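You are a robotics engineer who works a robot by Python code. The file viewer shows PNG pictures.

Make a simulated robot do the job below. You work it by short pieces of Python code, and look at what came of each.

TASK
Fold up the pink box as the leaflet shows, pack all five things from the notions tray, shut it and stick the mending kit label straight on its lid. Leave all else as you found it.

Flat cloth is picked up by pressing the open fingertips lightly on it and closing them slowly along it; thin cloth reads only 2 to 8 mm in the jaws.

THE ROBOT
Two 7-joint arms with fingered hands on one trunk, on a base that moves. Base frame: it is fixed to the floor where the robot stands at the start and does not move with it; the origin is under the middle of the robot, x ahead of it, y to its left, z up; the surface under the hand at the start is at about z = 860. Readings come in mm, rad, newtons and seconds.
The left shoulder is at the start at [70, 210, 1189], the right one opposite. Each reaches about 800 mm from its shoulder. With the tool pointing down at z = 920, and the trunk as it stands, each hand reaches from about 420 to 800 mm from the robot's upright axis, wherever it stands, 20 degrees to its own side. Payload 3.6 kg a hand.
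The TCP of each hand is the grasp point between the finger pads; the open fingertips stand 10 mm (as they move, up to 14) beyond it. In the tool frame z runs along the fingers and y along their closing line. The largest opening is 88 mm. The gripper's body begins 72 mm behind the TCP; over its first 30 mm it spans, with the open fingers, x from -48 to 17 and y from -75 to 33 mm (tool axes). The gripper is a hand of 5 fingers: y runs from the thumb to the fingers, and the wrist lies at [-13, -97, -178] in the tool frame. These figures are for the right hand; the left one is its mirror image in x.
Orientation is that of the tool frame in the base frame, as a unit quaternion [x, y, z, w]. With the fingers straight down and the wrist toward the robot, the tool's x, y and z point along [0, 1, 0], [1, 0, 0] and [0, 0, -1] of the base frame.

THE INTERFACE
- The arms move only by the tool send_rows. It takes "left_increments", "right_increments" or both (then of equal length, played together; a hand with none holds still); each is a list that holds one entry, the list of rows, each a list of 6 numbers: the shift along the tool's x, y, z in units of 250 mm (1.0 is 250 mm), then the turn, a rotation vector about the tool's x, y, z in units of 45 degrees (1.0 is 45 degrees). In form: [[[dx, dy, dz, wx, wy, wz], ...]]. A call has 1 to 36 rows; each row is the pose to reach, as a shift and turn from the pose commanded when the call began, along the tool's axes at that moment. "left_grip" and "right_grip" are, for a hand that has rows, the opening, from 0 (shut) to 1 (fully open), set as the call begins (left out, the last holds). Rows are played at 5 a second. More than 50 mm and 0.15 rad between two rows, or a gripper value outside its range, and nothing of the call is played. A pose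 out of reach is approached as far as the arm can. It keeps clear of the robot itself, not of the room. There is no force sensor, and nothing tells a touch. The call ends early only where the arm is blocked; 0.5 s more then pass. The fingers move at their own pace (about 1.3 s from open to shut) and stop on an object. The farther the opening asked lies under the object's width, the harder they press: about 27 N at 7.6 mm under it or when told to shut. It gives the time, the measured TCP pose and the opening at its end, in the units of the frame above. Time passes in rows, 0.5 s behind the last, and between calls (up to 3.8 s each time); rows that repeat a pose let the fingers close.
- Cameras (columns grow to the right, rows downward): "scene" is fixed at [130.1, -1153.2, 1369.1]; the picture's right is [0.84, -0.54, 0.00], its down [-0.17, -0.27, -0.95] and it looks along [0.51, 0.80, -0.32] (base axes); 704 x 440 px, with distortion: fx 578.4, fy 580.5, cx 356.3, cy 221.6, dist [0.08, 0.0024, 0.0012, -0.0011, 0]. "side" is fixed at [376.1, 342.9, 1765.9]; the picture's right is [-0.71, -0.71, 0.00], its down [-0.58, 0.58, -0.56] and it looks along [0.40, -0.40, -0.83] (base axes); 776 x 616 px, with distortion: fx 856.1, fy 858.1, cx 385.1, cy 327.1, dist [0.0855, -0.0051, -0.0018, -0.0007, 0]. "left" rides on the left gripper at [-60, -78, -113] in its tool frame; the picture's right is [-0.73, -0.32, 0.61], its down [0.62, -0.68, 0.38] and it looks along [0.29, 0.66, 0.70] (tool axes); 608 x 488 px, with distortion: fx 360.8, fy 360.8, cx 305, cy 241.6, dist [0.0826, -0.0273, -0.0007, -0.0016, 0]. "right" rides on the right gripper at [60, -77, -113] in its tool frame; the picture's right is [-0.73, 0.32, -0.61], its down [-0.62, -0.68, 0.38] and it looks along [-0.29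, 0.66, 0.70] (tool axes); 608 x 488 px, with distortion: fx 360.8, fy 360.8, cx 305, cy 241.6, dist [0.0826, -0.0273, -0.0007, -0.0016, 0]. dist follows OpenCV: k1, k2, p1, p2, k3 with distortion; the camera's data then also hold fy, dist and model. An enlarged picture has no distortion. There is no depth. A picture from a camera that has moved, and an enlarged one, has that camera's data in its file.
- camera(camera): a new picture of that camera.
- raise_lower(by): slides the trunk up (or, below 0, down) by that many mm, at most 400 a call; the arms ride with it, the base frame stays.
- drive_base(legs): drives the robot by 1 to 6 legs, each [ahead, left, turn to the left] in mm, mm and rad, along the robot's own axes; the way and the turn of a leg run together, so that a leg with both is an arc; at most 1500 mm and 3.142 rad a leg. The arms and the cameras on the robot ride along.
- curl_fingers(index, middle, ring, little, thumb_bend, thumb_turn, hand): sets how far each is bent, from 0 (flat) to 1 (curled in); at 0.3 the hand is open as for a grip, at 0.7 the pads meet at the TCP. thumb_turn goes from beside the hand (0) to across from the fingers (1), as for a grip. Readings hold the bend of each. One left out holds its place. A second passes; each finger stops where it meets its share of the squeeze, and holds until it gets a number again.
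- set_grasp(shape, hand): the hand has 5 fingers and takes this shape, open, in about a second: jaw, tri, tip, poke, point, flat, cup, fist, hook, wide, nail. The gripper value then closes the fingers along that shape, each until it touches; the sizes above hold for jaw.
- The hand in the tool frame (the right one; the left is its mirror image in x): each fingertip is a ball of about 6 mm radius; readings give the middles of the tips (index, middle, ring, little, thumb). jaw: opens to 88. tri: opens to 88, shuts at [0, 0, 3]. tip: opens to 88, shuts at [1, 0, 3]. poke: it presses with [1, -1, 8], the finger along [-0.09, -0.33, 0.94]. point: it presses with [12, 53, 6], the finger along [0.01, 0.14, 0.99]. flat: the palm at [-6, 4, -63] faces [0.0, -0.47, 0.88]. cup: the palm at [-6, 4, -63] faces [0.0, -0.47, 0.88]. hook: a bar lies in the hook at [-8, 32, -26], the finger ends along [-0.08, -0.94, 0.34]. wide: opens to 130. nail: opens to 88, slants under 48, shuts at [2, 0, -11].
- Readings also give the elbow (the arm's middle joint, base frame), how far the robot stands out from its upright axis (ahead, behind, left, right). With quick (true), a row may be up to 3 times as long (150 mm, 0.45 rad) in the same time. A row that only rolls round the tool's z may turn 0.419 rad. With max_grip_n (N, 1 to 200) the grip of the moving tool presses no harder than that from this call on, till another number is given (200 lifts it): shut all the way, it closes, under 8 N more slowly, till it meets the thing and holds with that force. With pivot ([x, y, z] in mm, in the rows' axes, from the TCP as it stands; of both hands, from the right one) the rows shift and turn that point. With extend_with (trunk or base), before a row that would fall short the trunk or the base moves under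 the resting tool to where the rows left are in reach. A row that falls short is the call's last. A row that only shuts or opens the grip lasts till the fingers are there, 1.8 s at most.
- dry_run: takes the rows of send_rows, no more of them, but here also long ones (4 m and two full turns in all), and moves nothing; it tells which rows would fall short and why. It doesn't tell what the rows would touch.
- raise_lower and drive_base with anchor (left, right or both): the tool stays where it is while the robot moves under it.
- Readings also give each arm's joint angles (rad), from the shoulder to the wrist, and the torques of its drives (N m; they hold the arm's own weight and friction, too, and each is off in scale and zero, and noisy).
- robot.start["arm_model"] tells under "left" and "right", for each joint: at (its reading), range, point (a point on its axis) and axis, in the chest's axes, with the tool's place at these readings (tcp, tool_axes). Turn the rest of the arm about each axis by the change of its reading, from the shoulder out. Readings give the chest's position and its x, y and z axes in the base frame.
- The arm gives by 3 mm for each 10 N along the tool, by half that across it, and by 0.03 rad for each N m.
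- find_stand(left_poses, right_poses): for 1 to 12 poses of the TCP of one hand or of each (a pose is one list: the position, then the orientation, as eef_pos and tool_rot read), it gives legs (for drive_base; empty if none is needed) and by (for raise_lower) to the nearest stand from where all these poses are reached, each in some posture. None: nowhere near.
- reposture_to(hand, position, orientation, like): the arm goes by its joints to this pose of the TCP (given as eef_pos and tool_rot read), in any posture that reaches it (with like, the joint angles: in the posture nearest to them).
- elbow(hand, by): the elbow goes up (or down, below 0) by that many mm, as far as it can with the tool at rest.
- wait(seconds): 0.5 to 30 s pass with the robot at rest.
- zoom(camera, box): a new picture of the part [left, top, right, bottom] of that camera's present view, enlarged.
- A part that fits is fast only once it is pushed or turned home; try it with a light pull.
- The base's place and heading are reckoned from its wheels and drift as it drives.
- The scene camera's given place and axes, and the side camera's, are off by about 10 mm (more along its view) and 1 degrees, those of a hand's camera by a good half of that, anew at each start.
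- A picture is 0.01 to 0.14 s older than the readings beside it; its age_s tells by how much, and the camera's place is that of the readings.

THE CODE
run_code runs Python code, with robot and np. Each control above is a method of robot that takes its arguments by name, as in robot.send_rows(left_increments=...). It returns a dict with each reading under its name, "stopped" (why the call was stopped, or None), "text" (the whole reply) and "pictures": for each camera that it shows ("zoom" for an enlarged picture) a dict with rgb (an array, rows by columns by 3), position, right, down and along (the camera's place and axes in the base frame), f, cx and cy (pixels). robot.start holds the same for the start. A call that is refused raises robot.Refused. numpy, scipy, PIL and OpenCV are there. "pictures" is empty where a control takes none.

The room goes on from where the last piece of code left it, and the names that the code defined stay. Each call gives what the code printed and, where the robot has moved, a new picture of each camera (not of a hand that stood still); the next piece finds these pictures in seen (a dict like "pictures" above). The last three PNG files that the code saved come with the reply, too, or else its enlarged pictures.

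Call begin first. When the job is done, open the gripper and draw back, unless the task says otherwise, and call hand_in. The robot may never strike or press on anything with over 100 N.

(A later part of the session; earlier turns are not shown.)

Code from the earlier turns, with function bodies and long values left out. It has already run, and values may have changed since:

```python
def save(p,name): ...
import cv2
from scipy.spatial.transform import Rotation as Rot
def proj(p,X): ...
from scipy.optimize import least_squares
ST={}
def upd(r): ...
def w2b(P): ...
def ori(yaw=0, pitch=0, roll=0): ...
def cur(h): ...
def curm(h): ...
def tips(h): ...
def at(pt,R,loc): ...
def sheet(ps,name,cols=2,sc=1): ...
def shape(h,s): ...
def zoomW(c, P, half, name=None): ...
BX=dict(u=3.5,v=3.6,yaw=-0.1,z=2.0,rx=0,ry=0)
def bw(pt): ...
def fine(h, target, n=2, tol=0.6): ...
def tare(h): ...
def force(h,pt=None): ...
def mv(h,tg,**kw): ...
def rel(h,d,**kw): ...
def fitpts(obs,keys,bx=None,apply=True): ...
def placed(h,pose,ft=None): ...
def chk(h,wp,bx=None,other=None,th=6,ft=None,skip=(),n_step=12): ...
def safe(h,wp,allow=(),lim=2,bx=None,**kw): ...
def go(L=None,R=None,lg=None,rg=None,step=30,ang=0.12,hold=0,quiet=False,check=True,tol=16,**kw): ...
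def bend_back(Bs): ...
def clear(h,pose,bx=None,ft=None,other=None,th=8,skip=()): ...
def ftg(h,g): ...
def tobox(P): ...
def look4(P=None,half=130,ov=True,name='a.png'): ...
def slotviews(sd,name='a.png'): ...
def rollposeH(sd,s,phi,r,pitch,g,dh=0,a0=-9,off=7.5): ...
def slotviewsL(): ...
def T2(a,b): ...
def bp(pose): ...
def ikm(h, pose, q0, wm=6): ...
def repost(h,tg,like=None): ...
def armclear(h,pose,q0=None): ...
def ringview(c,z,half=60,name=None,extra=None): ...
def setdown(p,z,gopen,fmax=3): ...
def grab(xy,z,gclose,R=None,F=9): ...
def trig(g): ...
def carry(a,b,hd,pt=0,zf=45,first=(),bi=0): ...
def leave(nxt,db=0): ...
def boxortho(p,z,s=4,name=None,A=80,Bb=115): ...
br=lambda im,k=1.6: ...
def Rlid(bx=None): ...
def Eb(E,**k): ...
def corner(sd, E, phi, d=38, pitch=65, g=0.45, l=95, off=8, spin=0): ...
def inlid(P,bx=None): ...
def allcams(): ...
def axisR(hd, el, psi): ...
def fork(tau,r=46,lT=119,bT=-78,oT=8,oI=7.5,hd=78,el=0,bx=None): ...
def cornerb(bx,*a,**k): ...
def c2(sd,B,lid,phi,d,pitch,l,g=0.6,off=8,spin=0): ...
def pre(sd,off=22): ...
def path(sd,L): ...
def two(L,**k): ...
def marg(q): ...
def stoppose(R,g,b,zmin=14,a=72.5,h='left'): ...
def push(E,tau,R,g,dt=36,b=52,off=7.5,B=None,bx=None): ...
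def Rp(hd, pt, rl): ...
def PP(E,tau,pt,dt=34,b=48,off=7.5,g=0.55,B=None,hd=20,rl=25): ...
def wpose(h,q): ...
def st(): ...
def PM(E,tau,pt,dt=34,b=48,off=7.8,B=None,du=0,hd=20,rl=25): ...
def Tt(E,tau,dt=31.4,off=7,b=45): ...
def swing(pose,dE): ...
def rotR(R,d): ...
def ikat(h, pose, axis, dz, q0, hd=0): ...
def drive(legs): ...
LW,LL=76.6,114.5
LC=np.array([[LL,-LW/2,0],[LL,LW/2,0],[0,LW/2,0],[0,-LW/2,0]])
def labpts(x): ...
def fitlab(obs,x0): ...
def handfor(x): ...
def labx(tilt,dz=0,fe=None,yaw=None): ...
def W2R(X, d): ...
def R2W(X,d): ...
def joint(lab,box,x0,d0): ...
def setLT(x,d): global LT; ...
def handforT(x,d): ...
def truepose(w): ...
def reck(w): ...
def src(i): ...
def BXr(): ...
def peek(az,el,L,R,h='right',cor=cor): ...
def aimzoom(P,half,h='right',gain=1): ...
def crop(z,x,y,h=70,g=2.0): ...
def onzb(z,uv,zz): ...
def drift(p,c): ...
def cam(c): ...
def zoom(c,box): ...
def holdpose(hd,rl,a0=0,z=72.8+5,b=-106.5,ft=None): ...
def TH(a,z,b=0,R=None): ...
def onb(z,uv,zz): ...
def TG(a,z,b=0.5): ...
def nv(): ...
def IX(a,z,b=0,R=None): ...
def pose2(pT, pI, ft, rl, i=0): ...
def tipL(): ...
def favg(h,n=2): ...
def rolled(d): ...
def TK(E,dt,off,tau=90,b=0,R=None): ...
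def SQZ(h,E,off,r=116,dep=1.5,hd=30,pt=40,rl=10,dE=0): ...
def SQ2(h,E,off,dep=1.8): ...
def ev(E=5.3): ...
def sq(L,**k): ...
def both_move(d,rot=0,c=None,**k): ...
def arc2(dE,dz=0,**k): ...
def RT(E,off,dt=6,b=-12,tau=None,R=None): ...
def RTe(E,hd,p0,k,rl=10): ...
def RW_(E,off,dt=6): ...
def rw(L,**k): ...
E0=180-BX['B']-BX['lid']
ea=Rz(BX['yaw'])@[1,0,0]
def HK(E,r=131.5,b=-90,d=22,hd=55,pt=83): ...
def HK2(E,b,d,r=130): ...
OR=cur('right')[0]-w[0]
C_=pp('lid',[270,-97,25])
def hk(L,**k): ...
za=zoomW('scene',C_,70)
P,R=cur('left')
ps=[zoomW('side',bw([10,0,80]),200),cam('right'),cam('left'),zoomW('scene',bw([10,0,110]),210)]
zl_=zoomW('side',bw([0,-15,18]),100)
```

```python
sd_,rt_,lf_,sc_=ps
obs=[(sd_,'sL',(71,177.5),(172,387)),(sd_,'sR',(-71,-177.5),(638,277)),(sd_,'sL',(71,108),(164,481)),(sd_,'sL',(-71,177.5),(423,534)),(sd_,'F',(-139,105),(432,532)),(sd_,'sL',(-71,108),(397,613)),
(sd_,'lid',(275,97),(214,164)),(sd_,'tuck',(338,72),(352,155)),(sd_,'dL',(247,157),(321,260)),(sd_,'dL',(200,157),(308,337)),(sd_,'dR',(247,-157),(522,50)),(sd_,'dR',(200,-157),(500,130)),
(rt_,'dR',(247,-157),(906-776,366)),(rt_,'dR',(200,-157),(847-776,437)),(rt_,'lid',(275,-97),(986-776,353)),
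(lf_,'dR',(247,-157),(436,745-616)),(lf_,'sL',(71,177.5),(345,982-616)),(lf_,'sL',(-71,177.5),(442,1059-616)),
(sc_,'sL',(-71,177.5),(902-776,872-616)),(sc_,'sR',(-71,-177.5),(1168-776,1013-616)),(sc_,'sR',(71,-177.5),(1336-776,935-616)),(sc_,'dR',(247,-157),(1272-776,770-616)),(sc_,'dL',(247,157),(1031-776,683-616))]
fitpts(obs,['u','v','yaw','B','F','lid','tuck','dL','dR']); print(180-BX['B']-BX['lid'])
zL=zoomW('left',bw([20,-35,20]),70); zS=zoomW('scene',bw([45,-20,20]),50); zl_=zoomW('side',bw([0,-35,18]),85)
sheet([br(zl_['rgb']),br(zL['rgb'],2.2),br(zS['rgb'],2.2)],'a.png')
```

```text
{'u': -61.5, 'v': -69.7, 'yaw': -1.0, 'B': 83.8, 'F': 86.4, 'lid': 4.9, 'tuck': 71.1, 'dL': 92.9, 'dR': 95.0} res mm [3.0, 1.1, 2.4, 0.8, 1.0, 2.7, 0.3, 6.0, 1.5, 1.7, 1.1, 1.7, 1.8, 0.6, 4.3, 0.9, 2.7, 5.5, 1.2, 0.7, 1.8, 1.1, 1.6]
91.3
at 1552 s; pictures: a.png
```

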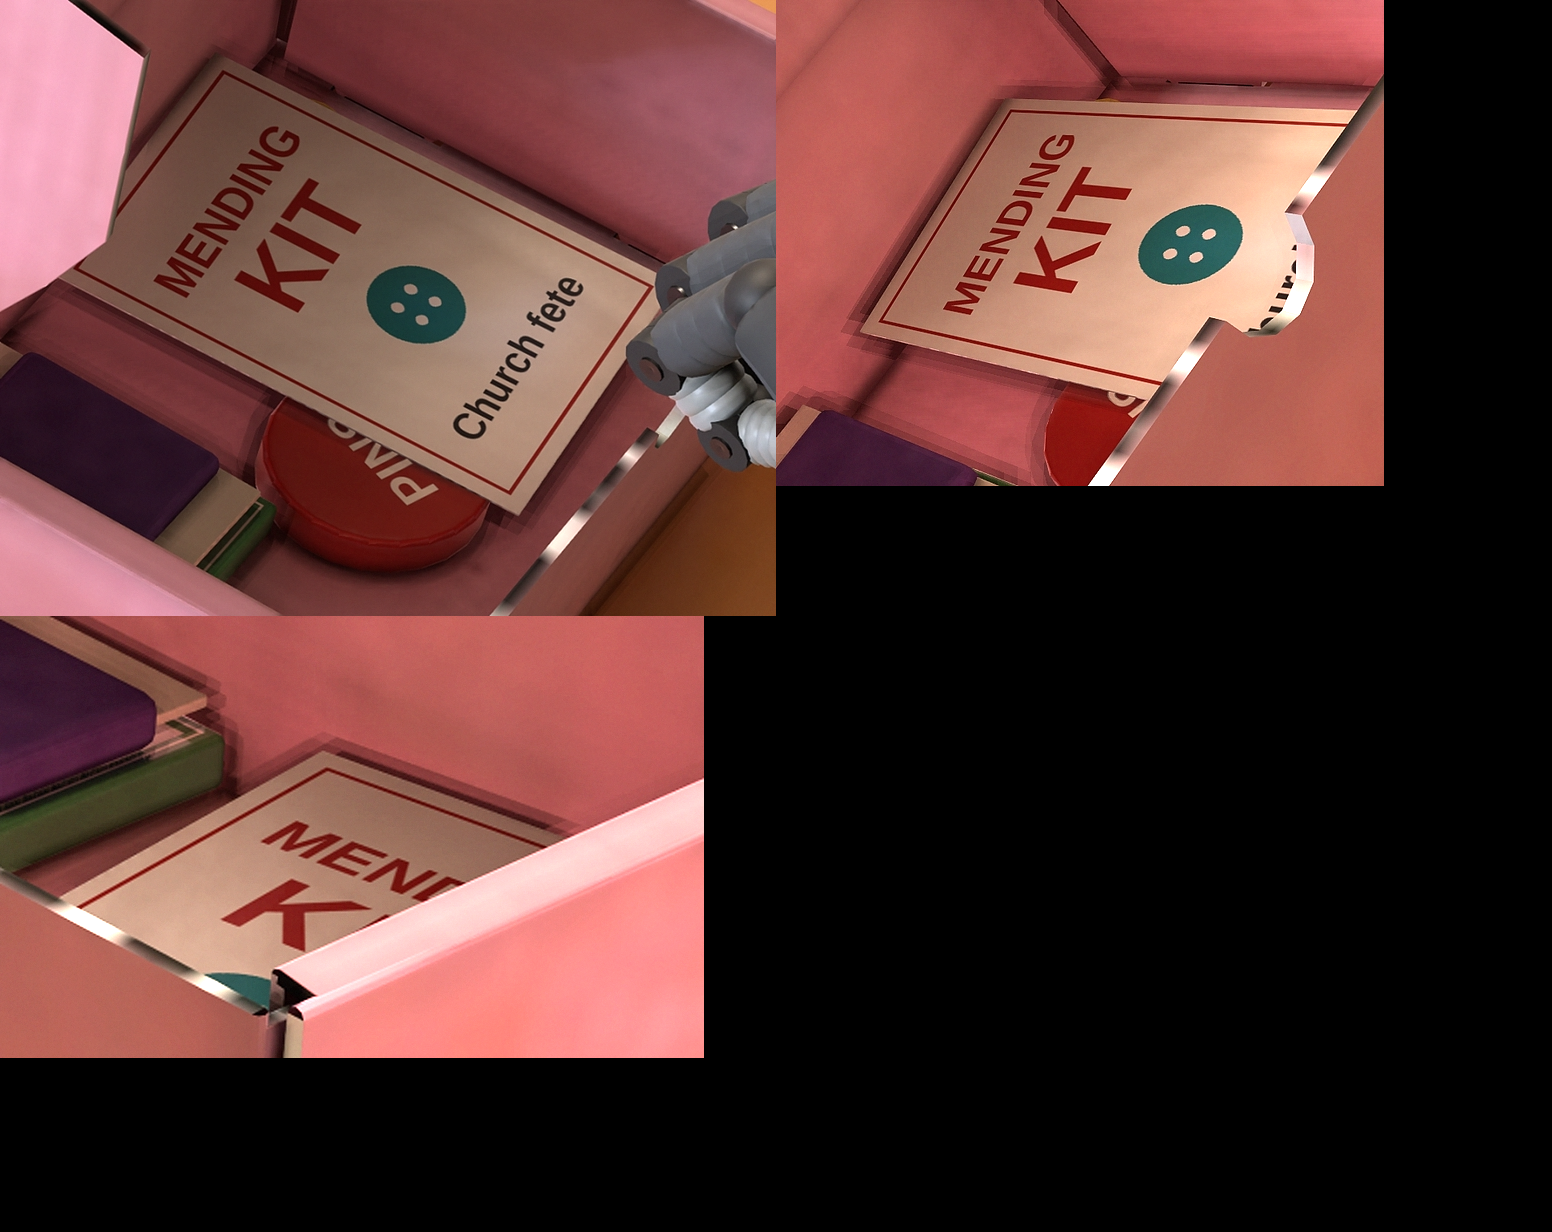

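```python
INS=4.4; BTN=44.0
def LP(k,ins=None,btn=None):
    ins=INS if ins is None else ins; btn=BTN if btn is None else btn
    if k=='btn': return np.array([btn,0,0.])
    if k<4: return LC[k]
    c=LC[k-4]; return c-np.array([np.sign(c[0]-LL/2),np.sign(c[1]),0])*ins
def labR(x): return Rot.from_euler('ZYX',x[3:6],degrees=True).as_matrix()
def fitlab2(obs,x0,free=False):
    def res(x):
        ins,btn=(x[6],x[7]) if free else (INS,BTN); o=[]
        for p,k,uv in obs:
            X=w2b(labR(x)@LP(k,ins,btn)+x[:3]); o.append((proj(p,X)[0]-uv)/p['f']*np.dot(X-p['position'],p['along']))
        return np.ravel(o)
    s=least_squares(res,np.r_[x0,INS,BTN] if free else x0,loss='soft_l1'); print(np.round(s.x,2).tolist(),np.round(np.linalg.norm(s.fun.reshape(-1,2),axis=1),1).tolist()); return s.x
obs=[(zl_,0,(216,54)),(zl_,2,(518,515)),(zl_,4,(222,71)),(zl_,5,(77,269)),(zl_,6,(509,494)),(zl_,7,(651,288)),(zl_,'btn',(416,305)),
(zL,0,(1003-776,99)),(zL,1,(863-776,331)),(zL,4,(1012-776,111)),(zL,5,(880-776,322)),(zL,'btn',(1190-776,244)),
(zS,1,(324,751-616)),(zS,5,(327,769-616))]
x=fitlab2(obs,np.r_[bw([-52,-38,0])+[0,0,18],0,0,0],free=True); INS,BTN=x[6:]; XL=x[:6]
print(tobox(labpts(XL)))
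xs=fitlab2(obs[:7],XL); print(tobox(labpts(xs)))
```

```text
[-109.23, -112.47, 14.88, 3.4, -3.4, -3.66, 4.18, 44.52] [1.1, 0.1, 0.4, 0.6, 0.2, 0.4, 0.5, 1.1, 1.0, 0.3, 0.4, 1.1, 0.4, 0.0]
[[ 69.8 -73.   24.1]
 [ 64.2   3.3  19.2]
 [-49.8  -5.5  12.4]
 [-44.2 -81.7  17.3]]
[-108.92, -113.94, 13.1, 3.32, -3.08, -3.49] [0.3, 0.2, 0.5, 0.2, 0.2, 0.1, 0.2]
[[ 70.1 -74.6  21.6]
 [ 64.6   1.7  16.9]
 [-49.4  -6.9  10.8]
 [-43.9 -83.2  15.4]]
at 1552 s; pictures: none, as the robot has not moved
```

```python
shape('left','tri'); mv('left',cur('left'),lg=1.0,hold=3,quiet=True); FO=np.array(ST['left_fingertips'],float); print(FO)
mv('left',cur('left'),lg=0.87,hold=4,quiet=True); FC=np.array(ST['left_fingertips'],float); print(FC,ST['left_grip_width'])
def Ryt(a): return Rot.from_rotvec([0,np.radians(a),0]).as_matrix()
GC=(FC[4]+(FC[0]+FC[1])/2)/2
def grasp_pose(x,s,th,db=0,dz=0): return at(x[:3]+labR(x)@[s,db,dz],labR(x)@ori(-90,0)@Ryt(th),GC)
SR=placed('right',curm('right'))
for s,th in ((62,12),(62,17),(66,17),(62,22)):
    w=grasp_pose(XL,s,th); q,e=ikm('left',w,np.array(ST['left_joint angles']))
    print(s,th,np.round(q,2),round(e,1),round(marg(q),2),clear('left',w,ft=FO,th=16,other=SR),armclear('left',w,q)[:2],tobox(w[0]+FO[[0,1,4]]@w[1].T).round(1).tolist())
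```

```text
left tri [0.34, 0.33, 0.95, 0.96, 0.35, 0.98] [[-7.2, 43.7, 3.8], [8.2, 45.5, 3.8], [21.0, -5.6, -45.8], [31.0, -7.3, -52.2], [-0.2, -47.0, 2.2]] 79.9
[[ -6.4  45.7   3.1]
 [  7.1  50.    4.2]
 [ 21.   -5.6 -45.8]
 [ 29.7  -7.2 -51.5]
 [ -0.1 -50.3   1.2]]
[[ -6.8  40.9   4.4]
 [  7.6  43.8   4.3]
 [ 20.9  -6.  -47.2]
 [ 31.1  -7.5 -52. ]
 [ -0.2 -44.9   1.7]] 78.0
62 12 [ 1.1  0.4 -1.1  1.1  1.5 -0.9 -1.1] 0.0 0.49 ['idx-base 10', 'mid-base 13', 'thumb-base 7', 'wrist-tuck 14', 'wrist-dL 8', 'idx-eFR 15', 'mid-eBR 9', 'idx-sR 15', 'mid-sR 8', 'mid-tR 11', 'idx-iR 7', 'mid-iR 1', 'idx-table 14', 'thumb-table 11'] ('dL', -3) [[11.9, -86.2, 19.8], [25.5, -89.3, 22.6], [10.5, 10.0, 17.1]]
62 17 [ 1.   0.4 -1.1  1.2  1.4 -0.9 -1.1] 0.0 0.54 ['idx-base 10', 'mid-base 14', 'thumb-base 7', 'cam-F 13', 'idx-eFR 15', 'mid-eBR 9', 'idx-sR 15', 'mid-sR 8', 'mid-tR 11', 'idx-iR 7', 'mid-iR 1', 'idx-table 13', 'thumb-table 11'] ('dL', 10) [[12.1, -86.2, 19.2], [25.4, -89.3, 23.2], [10.3, 10.0, 17.1]]
66 17 [ 1.   0.4 -1.1  1.2  1.4 -0.9 -1.1] 0.0 0.54 ['idx-base 10', 'mid-base 14', 'thumb-base 7', 'cam-F 12', 'mid-eBR 9', 'idx-sR 15', 'mid-sR 8', 'mid-tR 11', 'idx-iR 8', 'mid-iR 2', 'idx-table 13', 'thumb-table 11'] ('dL', 6) [[16.1, -85.9, 19.5], [29.4, -89.0, 23.4], [14.3, 10.3, 17.3]]
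62 22 [ 0.9  0.4 -1.1  1.3  1.3 -0.8 -1. ] 0.0 0.58 ['idx-base 9', 'mid-base 14', 'thumb-base 7', 'cam-F 9', 'idx-eFR 14', 'mid-eFR 14', 'mid-eBR 9', 'idx-sR 15', 'mid-sR 8', 'mid-tR 11', 'idx-iR 7', 'mid-iR 1', 'idx-table 13', 'thumb-table 10'] ('dL', 24) [[12.3, -86.2, 18.7], [25.3, -89.3, 23.8], [10.2, 10.0, 17.0]]
at 1556 s; pictures: scene, left, side
```

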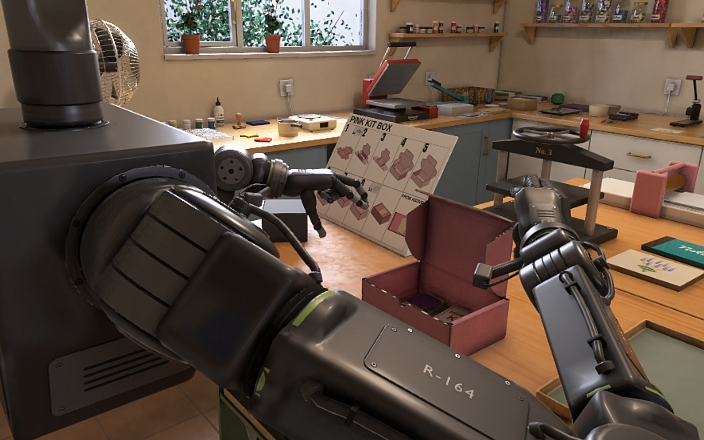

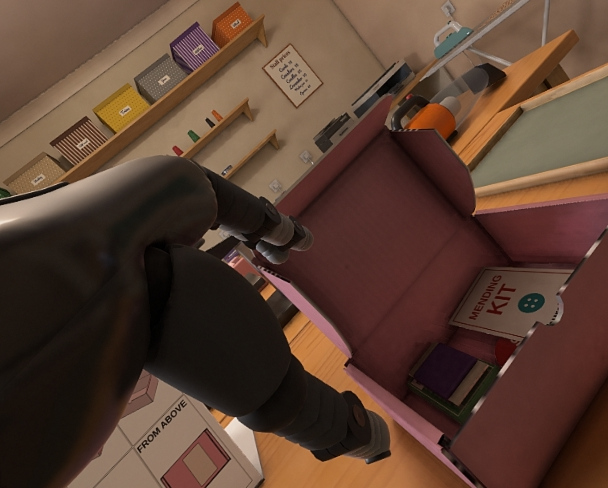

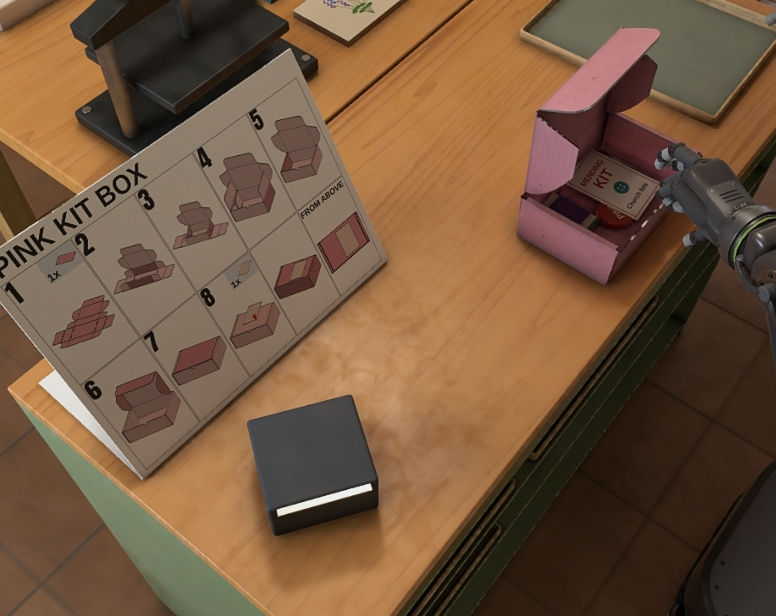

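```python
mv('left',cur('left'),lg=1.0,hold=3,quiet=True); FO=np.array(ST['left_fingertips'],float); print(FO[[0,1,4]])
WG=grasp_pose(XL,62,17); up=-WG[1][:,2]
wp=[(np.array([-150,10,190.]),ori(-65,15)),(WG[0]+up*125+[-15,12,0],WG[1]),(WG[0]+up*75+[0,6,0],WG[1]),(WG[0]+up*24+[0,1,0],WG[1])]
print(chk('left',wp,other=SR,th=12))
safe('left',wp,step=20,ang=0.09,hold=1,lim=-1); fine('left',wp[-1]); OL=cur('left')[0]-wp[-1][0]; print(OL)
def labov(p,x,gain=1.8,h='left'):
    im=np.ascontiguousarray(br(p['rgb'],gain)); uv=proj(p,w2b(labpts(x)))
    cv2.polylines(im,[(uv*8).astype(np.int32)],True,(0,255,0),1,cv2.LINE_AA,3)
    for q in proj(p,w2b(tips(h)[[0,1,4]])): cv2.circle(im,tuple(q.astype(int).tolist()),3,(255,255,0),1)
    return im
lf=cam('left'); zs=zoomW('side',bw([0,-35,25]),95); sc=zoomW('scene',bw([15,-20,40]),90)
sheet([labov(p,XL) for p in (lf,zs,sc)],'a.png')
```

```text
[[ -7.5  49.1   2.3]
 [  6.8  50.7   3.8]
 [  0.  -50.4   0.4]]
{'idx-tR': (12.0, 23), 'mid-tR': (5.0, 26), 'idx-iR': (7.0, 26), 'mid-iR': (3.0, 26), 'idx-eFR': (10.0, 25), 'mid-sR': (10.0, 26), 'mid-eBR': (11.0, 26)}
left P [ -57.9 -109.4   44. ] err [-0.9 -1.4  0.1] rerr [-0.   0.2 -0. ] w 86.6 q [0.92, 0.38, -0.91, 1.31, 1.23, -1.02, -1.01] elb [-353.   164.9  181. ]
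[1.  0.5 1.7]
at 1563 s; pictures: scene, left, side, a.png
```

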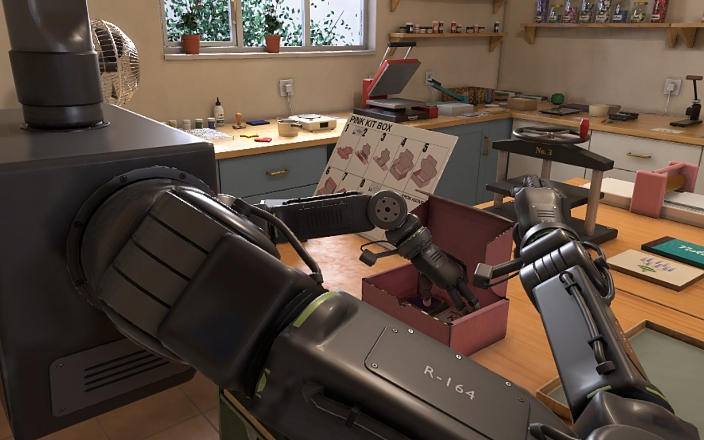

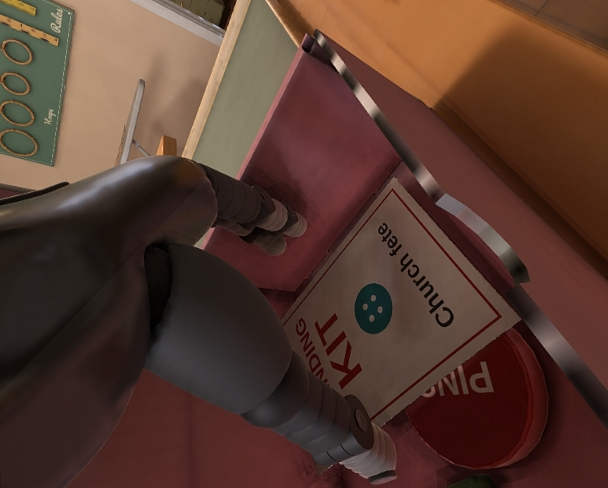

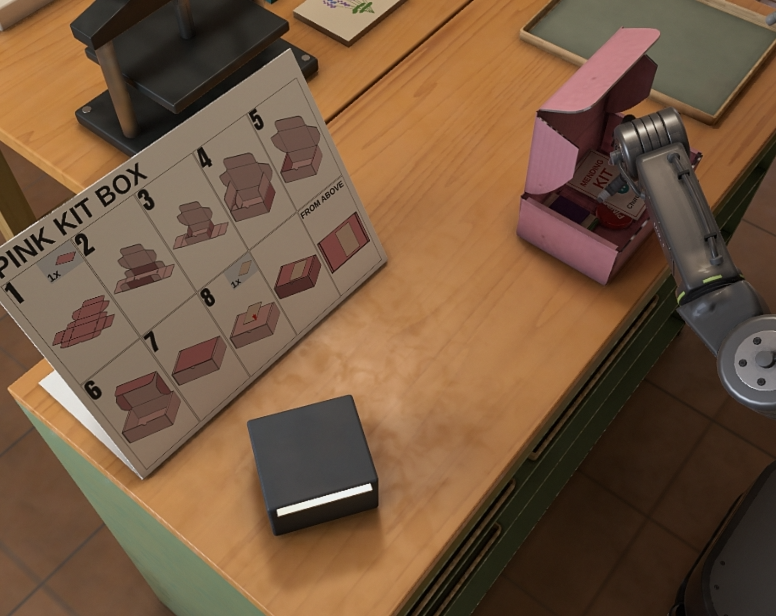

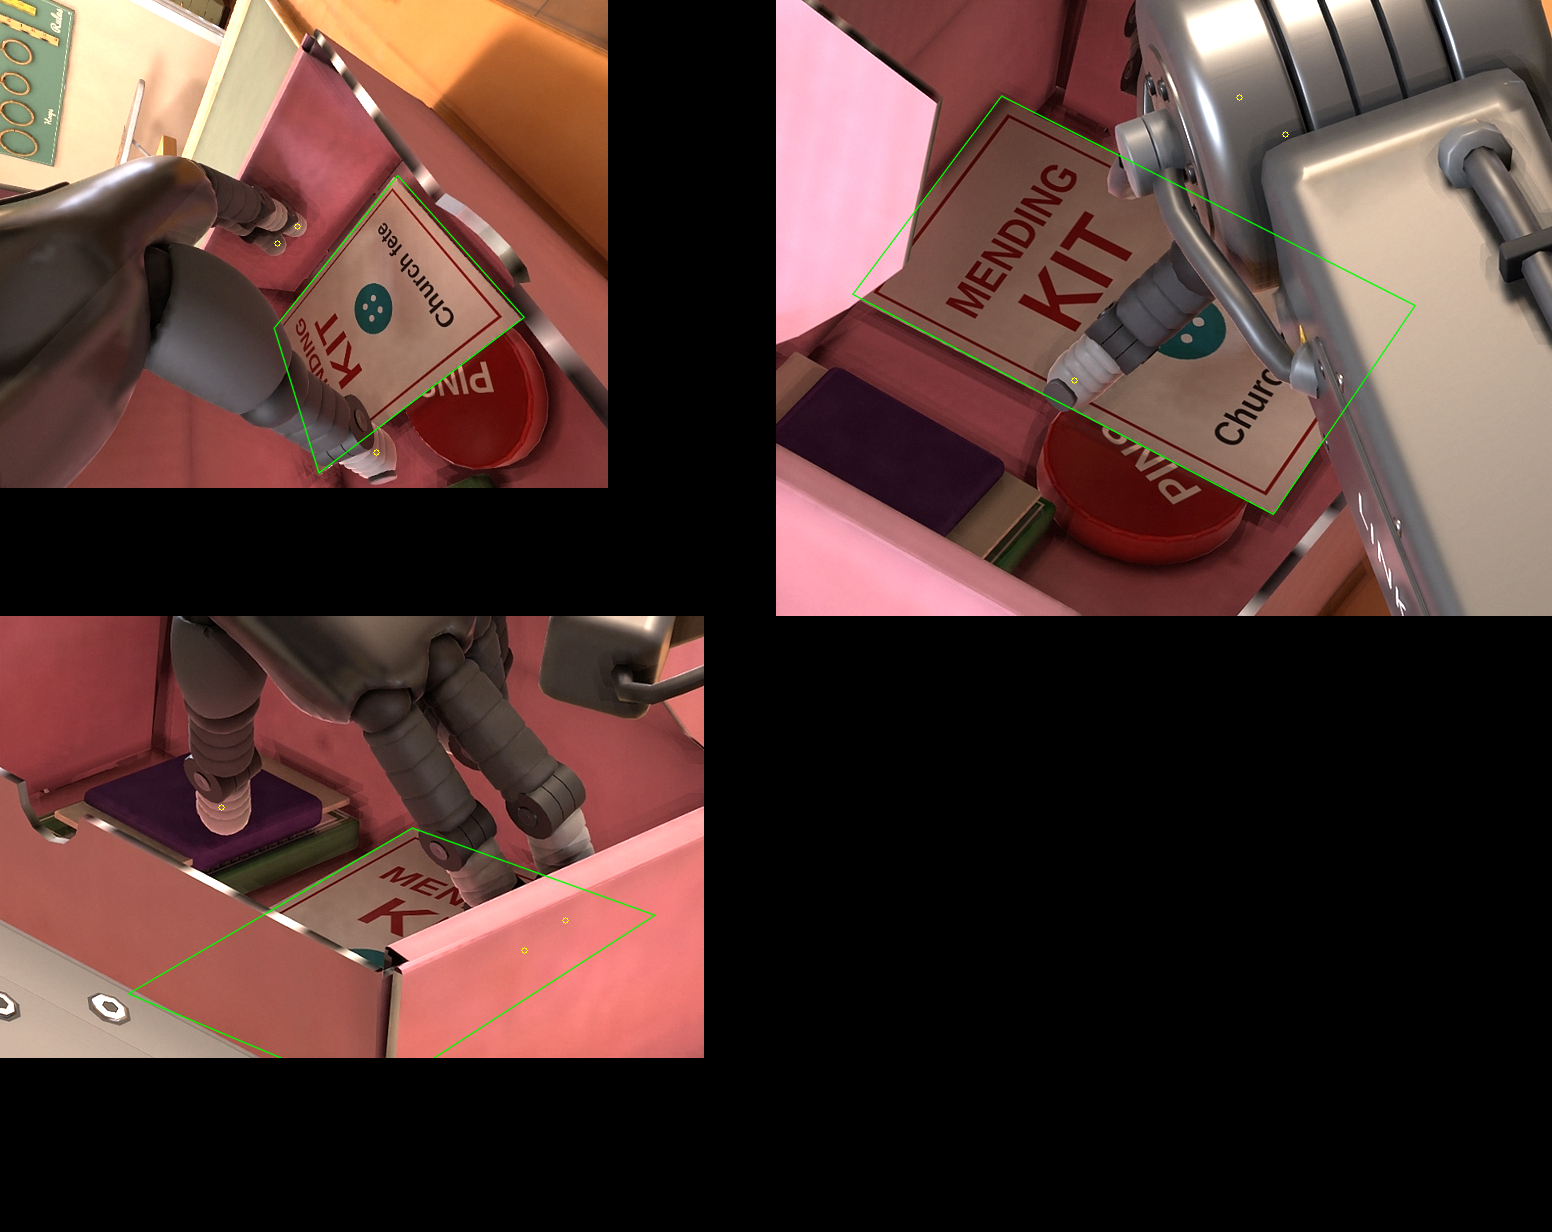

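```python
zq=zoom('left',[270,160,560,393]); save({'rgb':br(zq['rgb'],1.8)},'b.png')
obs=[(lf,3,(397,177)),(lf,7,(393,191)),(lf,6,(501,315)),(lf,'btn',(373,308)),(zs,4,(1007-776,112)),(zs,5,(878-776,290)),(zs,6,(1266-776,494)),(zs,2,(1274-776,513)),(zS,1,(324,751-616)),(zS,5,(327,769-616))]
X2=fitlab2(obs,XL); print(tobox(labpts(X2)))
XL=(XL+X2)/2
def Rxt(a): return Rot.from_rotvec([np.radians(a),0,0]).as_matrix()
def grasp_pose(x,s,th,db=0,dz=0): return at(x[:3]+labR(x)@[s,db,dz],labR(x)@ori(-90,0)@Ryt(th)@Rxt(-1.7),GC)
WG=grasp_pose(XL,62,17,dz=-1.8)
print(((WG[0]+FO[[0,1,4]]@WG[1].T-XL[:3])@labR(XL)).round(1))
go(L=[(WG[0]+OL+[0,0,11],WG[1])],step=5,hold=1,quiet=True)
print(((tips('left')[[0,1,4]]-XL[:3])@labR(XL)).round(1))
lf=cam('left'); zs=zoomW('side',bw([0,-35,25]),95)
sheet([labov(p,XL) for p in (lf,zs)],'a.png')
```

```text
[-108.72, -112.66, 14.93, 3.57, -3.41, -3.83] [0.7, 1.2, 0.3, 0.7, 0.3, 1.0, 0.6, 0.5, 0.4, 0.2]
[[ 70.4 -72.8  24.3]
 [ 64.6   3.4  19.2]
 [-49.4  -5.7  12.4]
 [-43.6 -81.9  17.5]]
[[ 54.1 -50.3  -1.9]
 [ 68.2 -52.    0.9]
 [ 61.6  49.2  -0.7]]
[[ 54.7 -50.8   9.5]
 [ 68.8 -52.4  12.3]
 [ 62.2  48.7  10.7]]
at 1564 s; pictures: scene, left, side, b.png, a.png
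```

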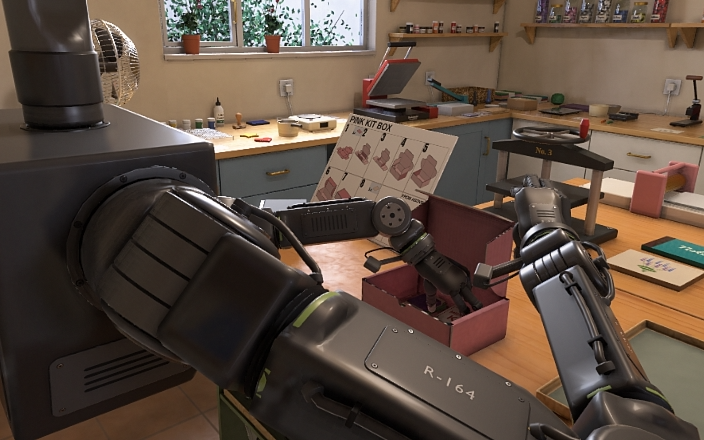

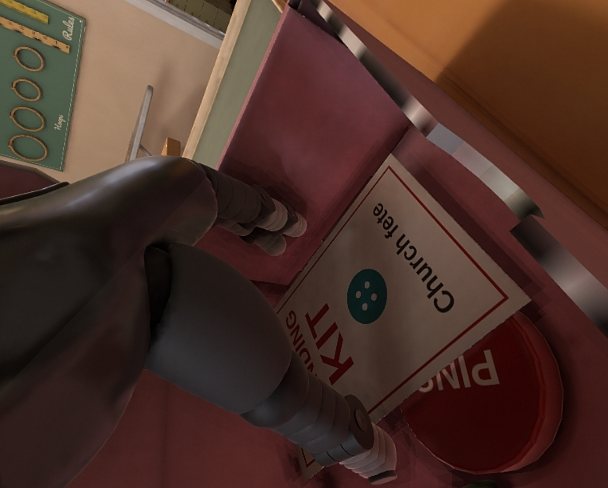

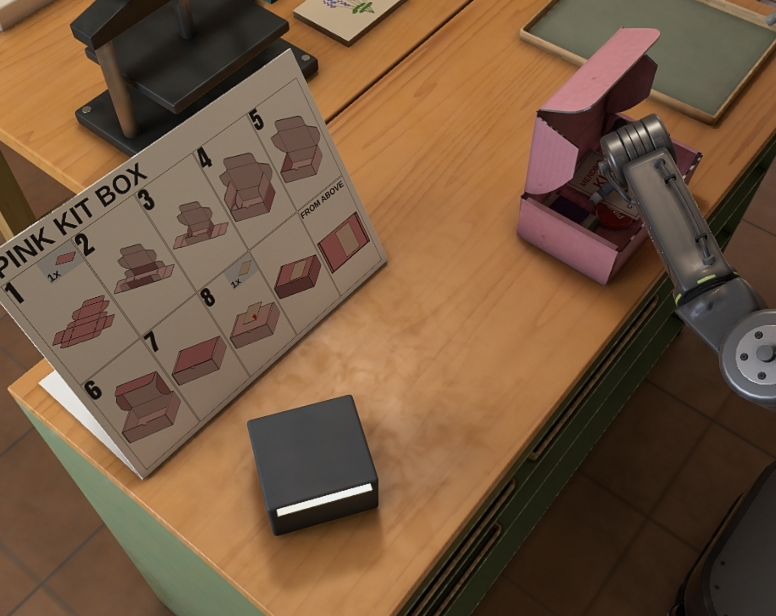

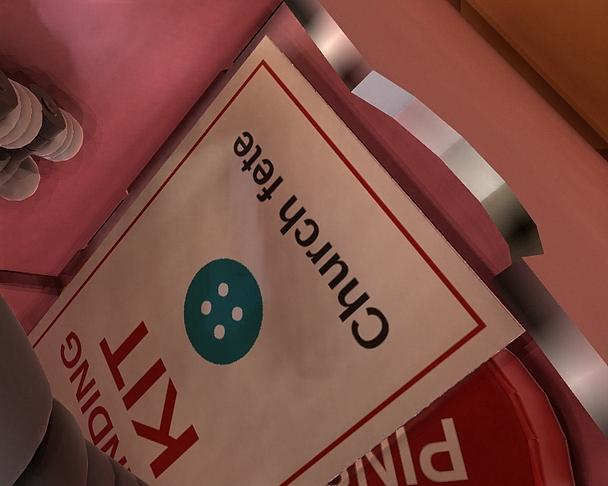

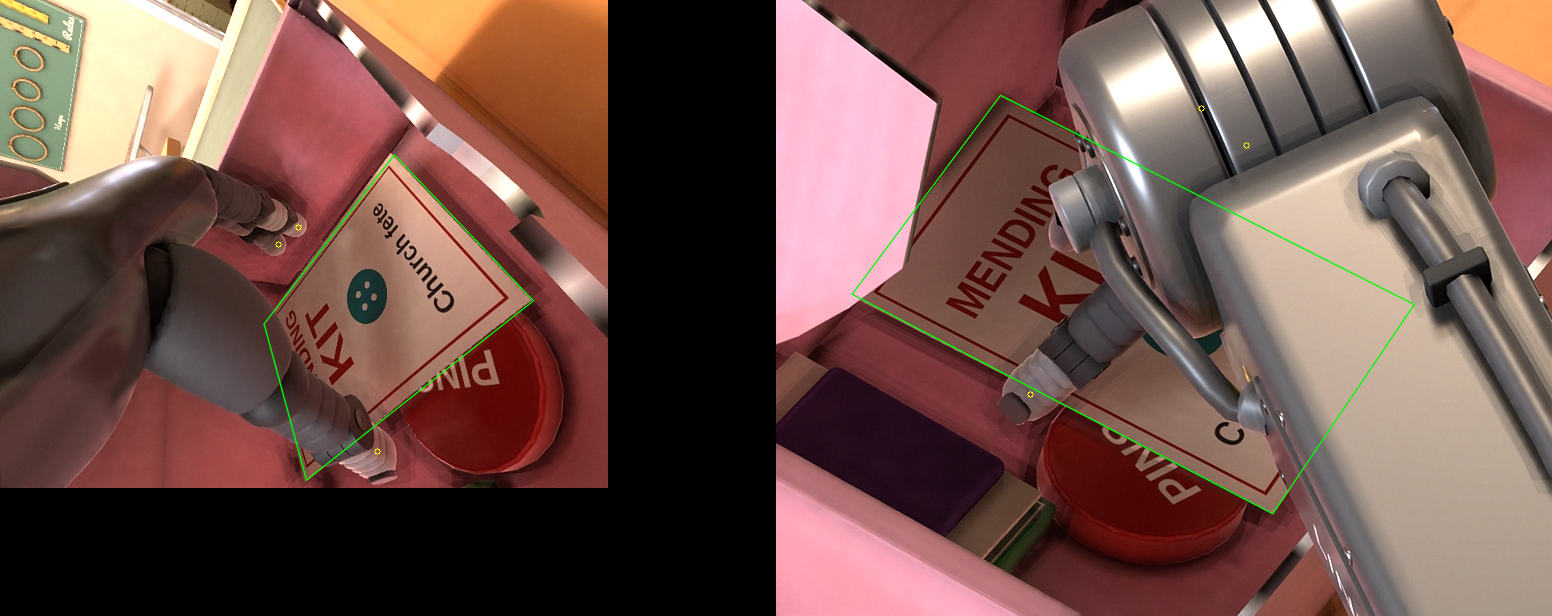

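```python
P,R=cur('left'); tare('left')
go(L=[(P+[0,1.6,-6],R),(P+[0,1.6,-12.2],R)],step=3,hold=1,quiet=True)
print(((tips('left')[[0,1,4]]-XL[:3])@labR(XL)).round(1),force('left'))
a0=labov(cam('left'),XL)
go(L=[cur('left')],lg=0.72,hold=10,max_grip_n=3,quiet=True)
print(((tips('left')[[0,1,4]]-XL[:3])@labR(XL)).round(1),ST['left_grip_width'],ST['left_bend'])
lf=cam('left'); zs=zoomW('side',bw([0,-35,25]),95)
sheet([a0,labov(lf,XL),labov(zs,XL)],'a.png')
```

```text
[[ 54.  -47.9  -2.5]
 [ 68.1 -49.6   0.2]
 [ 61.6  51.6  -1.2]] [ 0.2 -0.2  0.1]
[[ 54.8 -41.1  -3.4]
 [ 68.8 -40.4   1.7]
 [ 62.7  44.5  -2.4]] 72.1 [0.37, 0.37, 0.98, 0.99, 0.37, 0.98]
at 1569 s; pictures: scene, left, side, a.png
```

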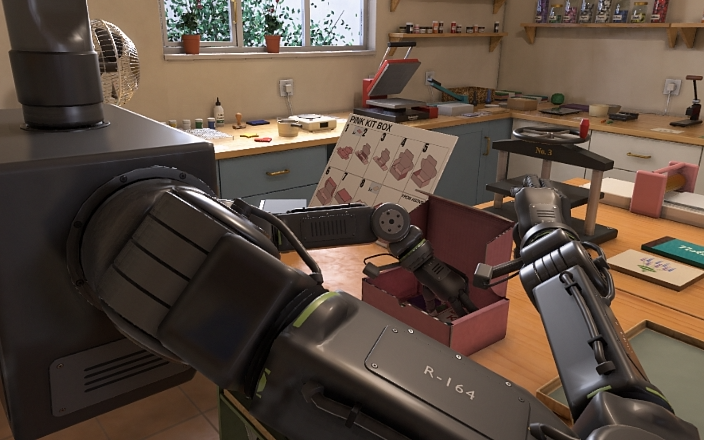

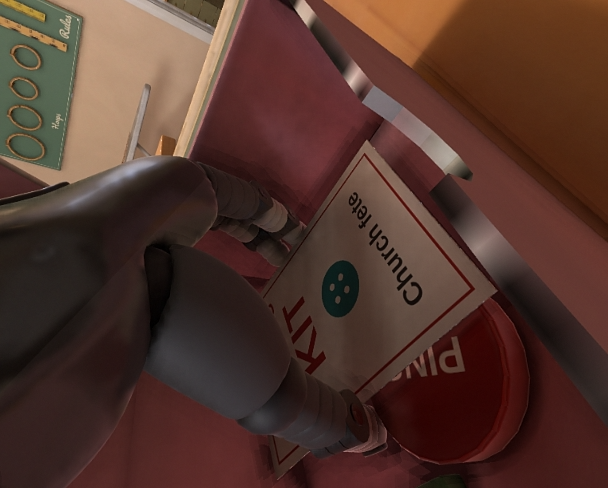

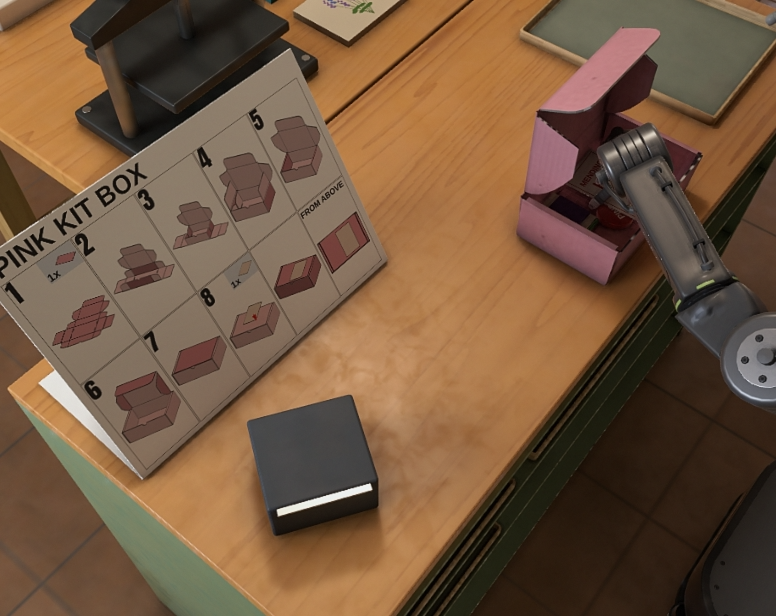

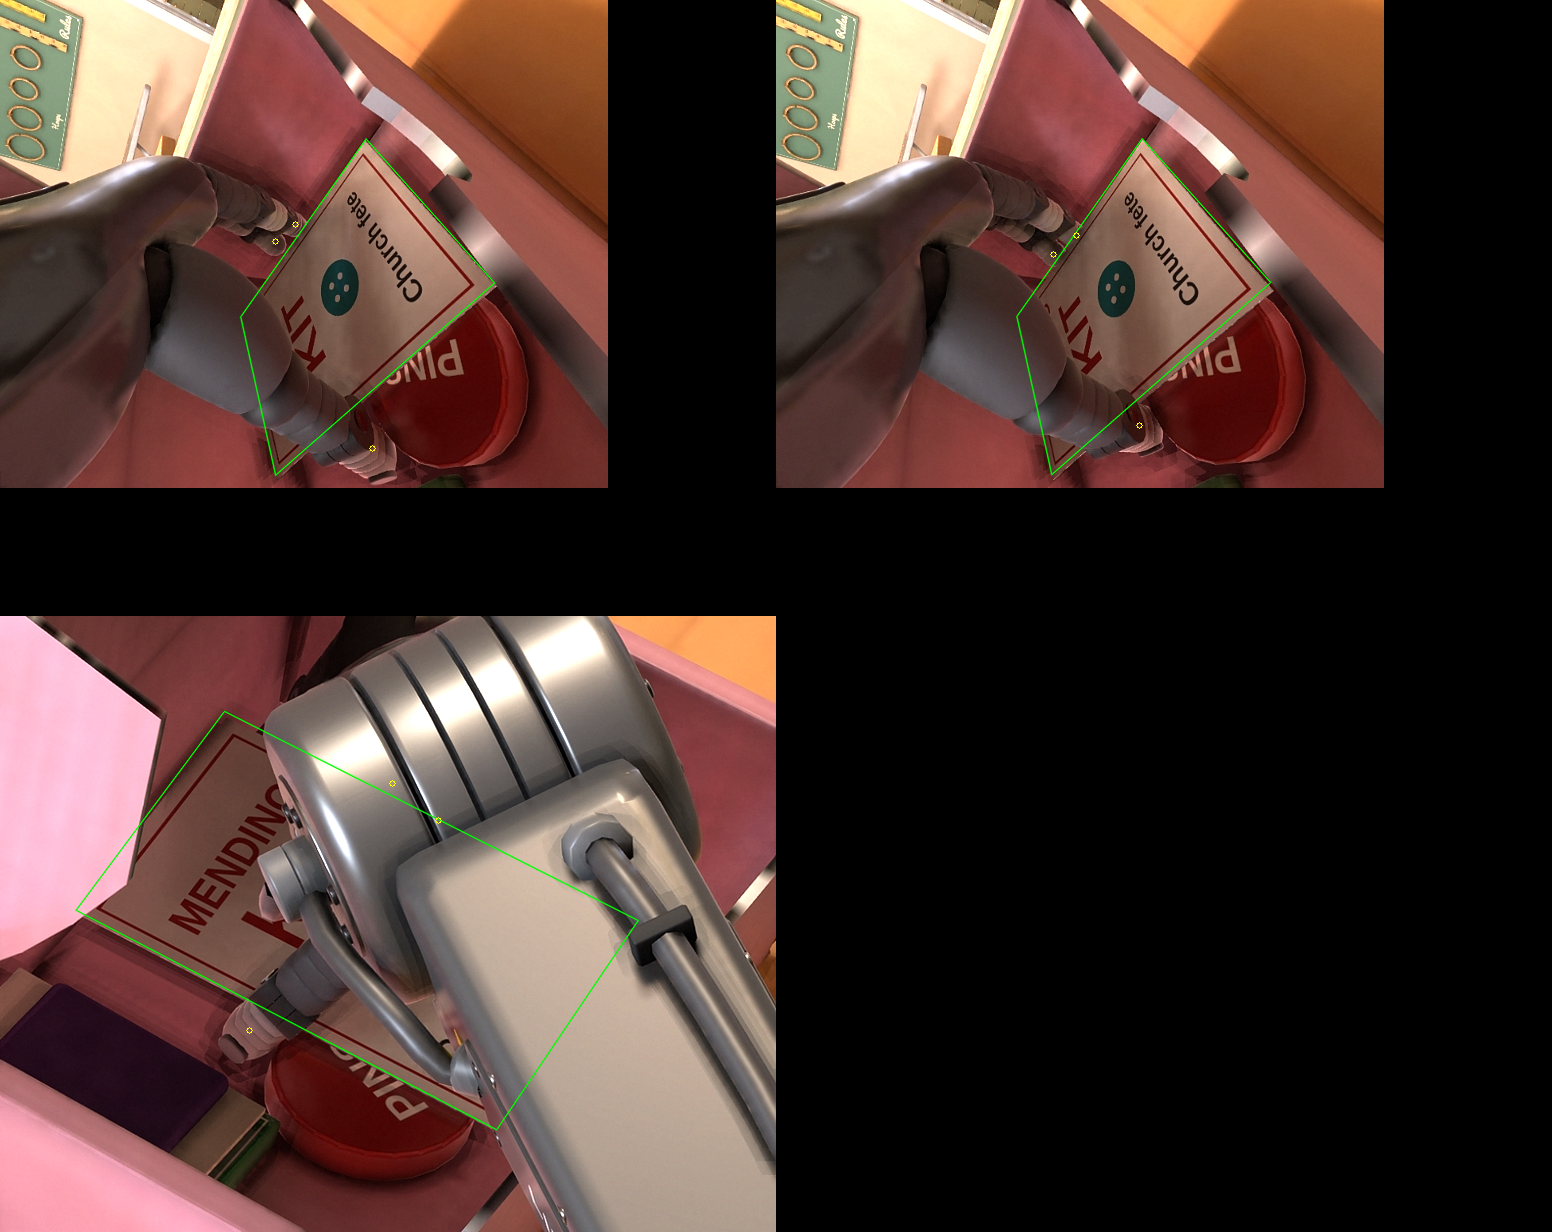

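```python
lf0=cam('left')
P,R=cur('left'); go(L=[(P-ea*2+[0,0,5],R),(P-ea*4+[0,2,13],R)],step=2.5,hold=1,quiet=True)
print(ST['left_grip_width'],force('left'))
lf=cam('left'); zs=zoomW('side',bw([0,-35,25]),95); sc=zoomW('scene',bw([15,-20,40]),90)
sheet([br(p['rgb'],1.8) for p in (lf0,lf,zs,sc)],'a.png')
```

```text
70.9 [ 1.9 -2.  -1.3]
at 1570 s; pictures: scene, left, side, a.png
```

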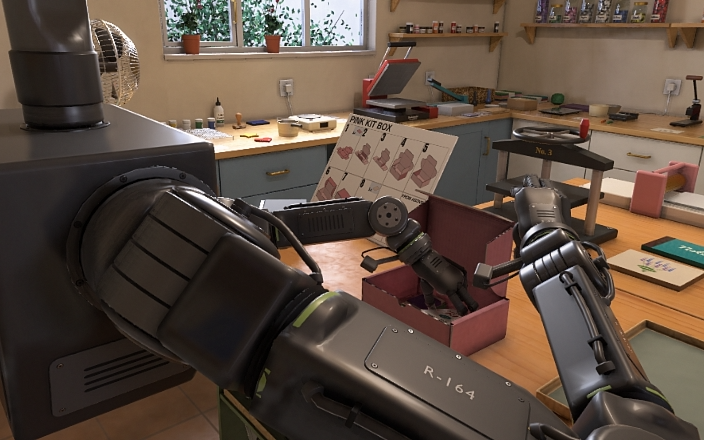

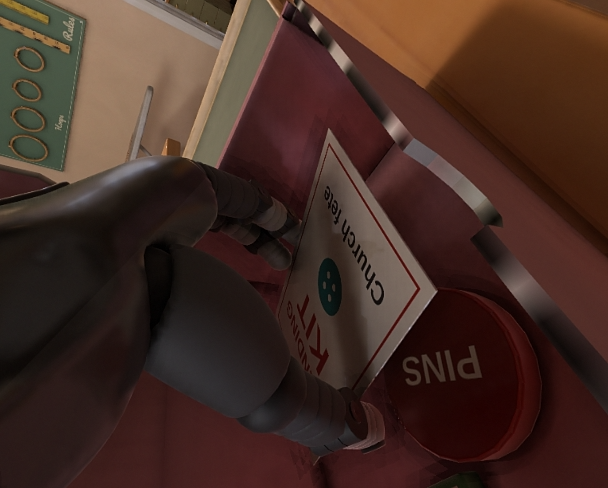

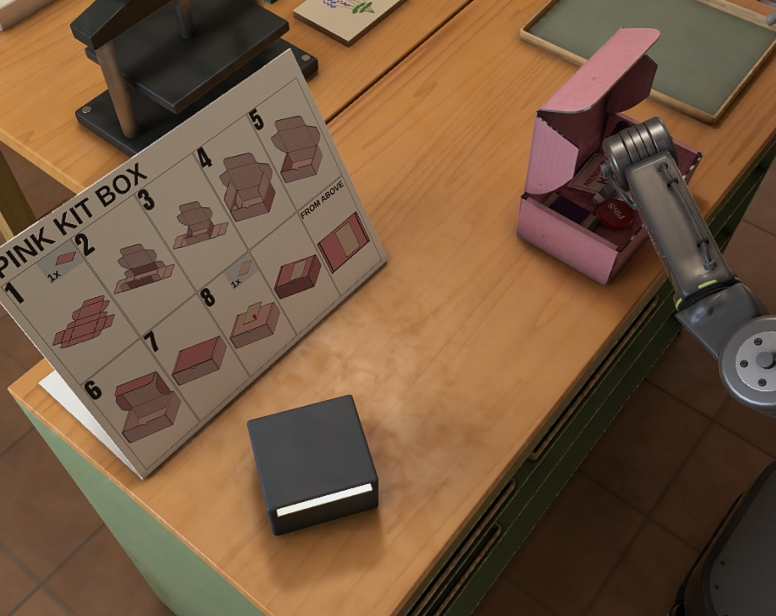

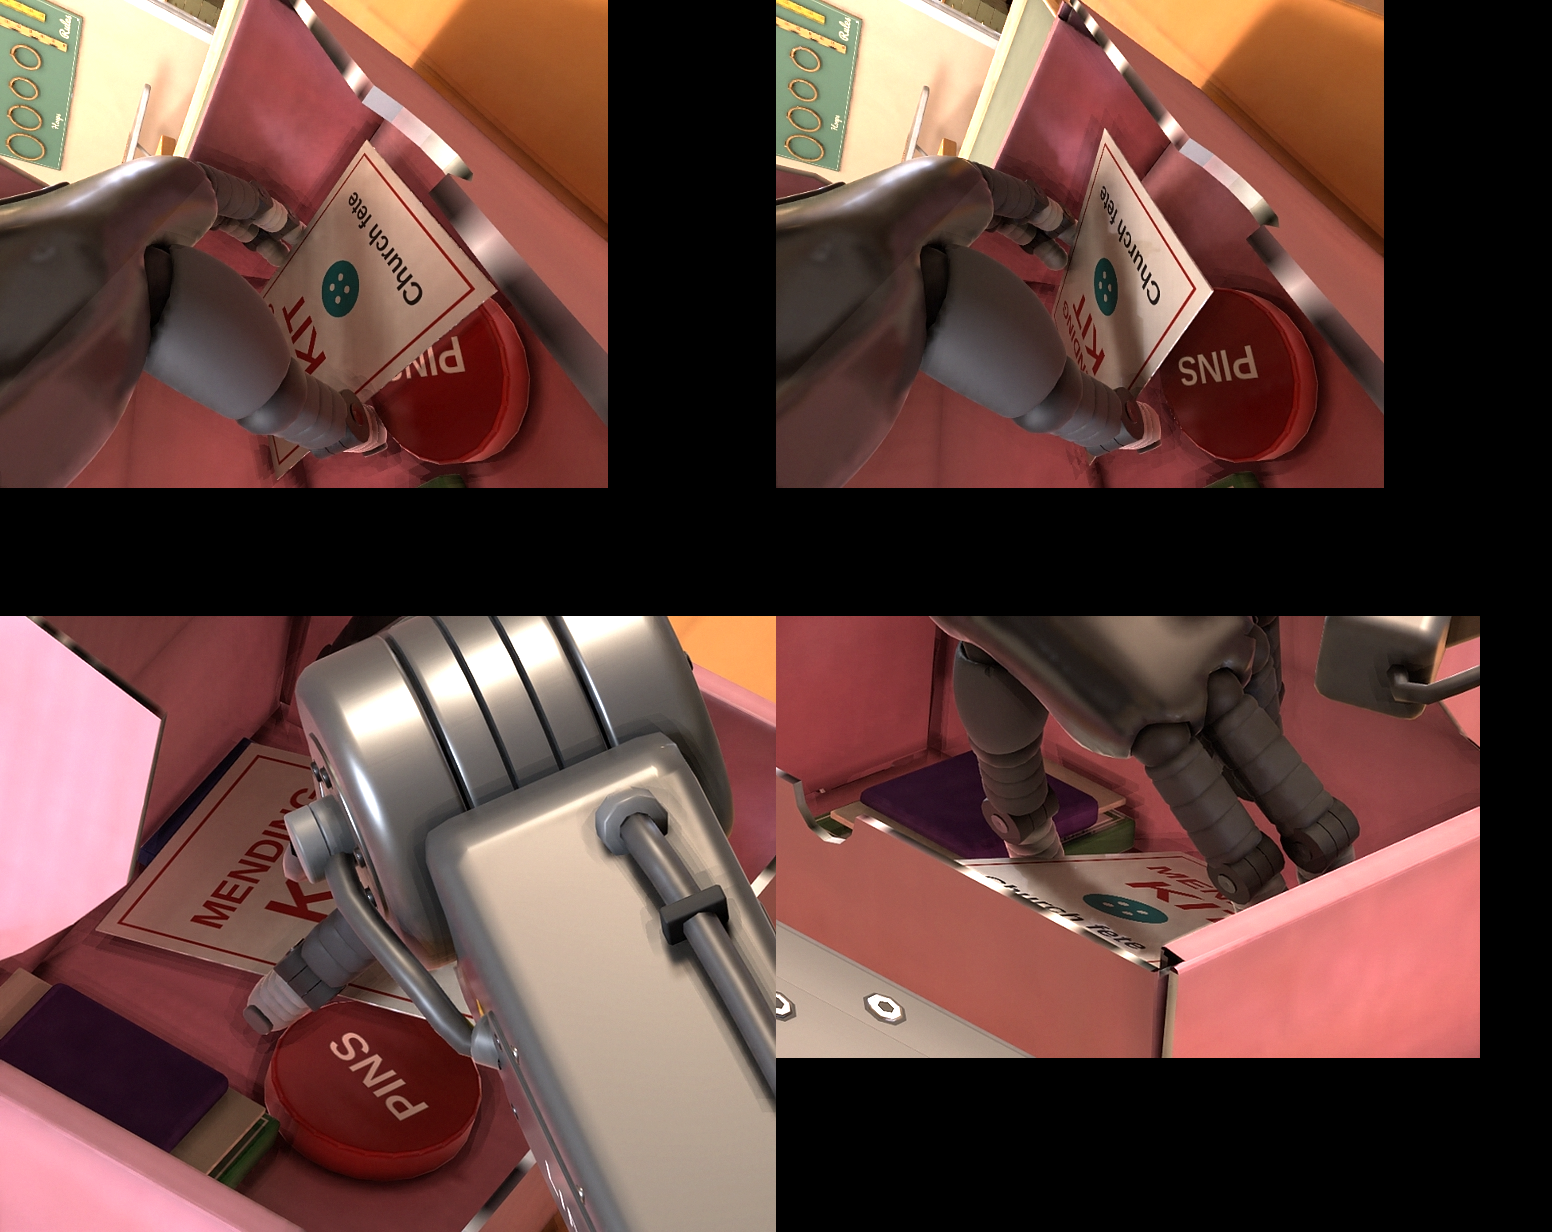

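```python
obs=[(lf,3,(329,129)),(lf,2,(437,292)),(lf,6,(419,289)),(lf,'btn',(329,286)),(zs,1,(97,932-616)),(zs,0,(249,741-616)),(zs,5,(120,920-616)),(zs,4,(253,757-616))]
X3=fitlab2(obs,XL+[0,0,30,0,18,0]); print(tobox(labpts(X3)))
print(((tips('left')[[0,1,4]]-X3[:3])@labR(X3)).round(1))
upd(robot.wait(seconds=3.0)); lf2=cam('left'); print(ST['left_grip_width'])
sheet([labov(lf,X3),labov(lf2,X3)],'a.png')
```

```text
[-111.64, -108.7, 49.42, 1.24, 16.62, -1.66] [0.1, 0.3, 0.2, 0.6, 0.7, 0.3, 0.8, 0.7]
[[ 62.  -73.8  17.7]
 [ 58.4   2.7  15.6]
 [-51.3  -1.6  48.3]
 [-47.6 -78.1  50.5]]
[[ 59.  -44.6  -4.4]
 [ 69.1 -39.9   3.8]
 [ 63.9  41.5  -5.6]]
70.9
at 1573 s; pictures: scene, side, a.png
```

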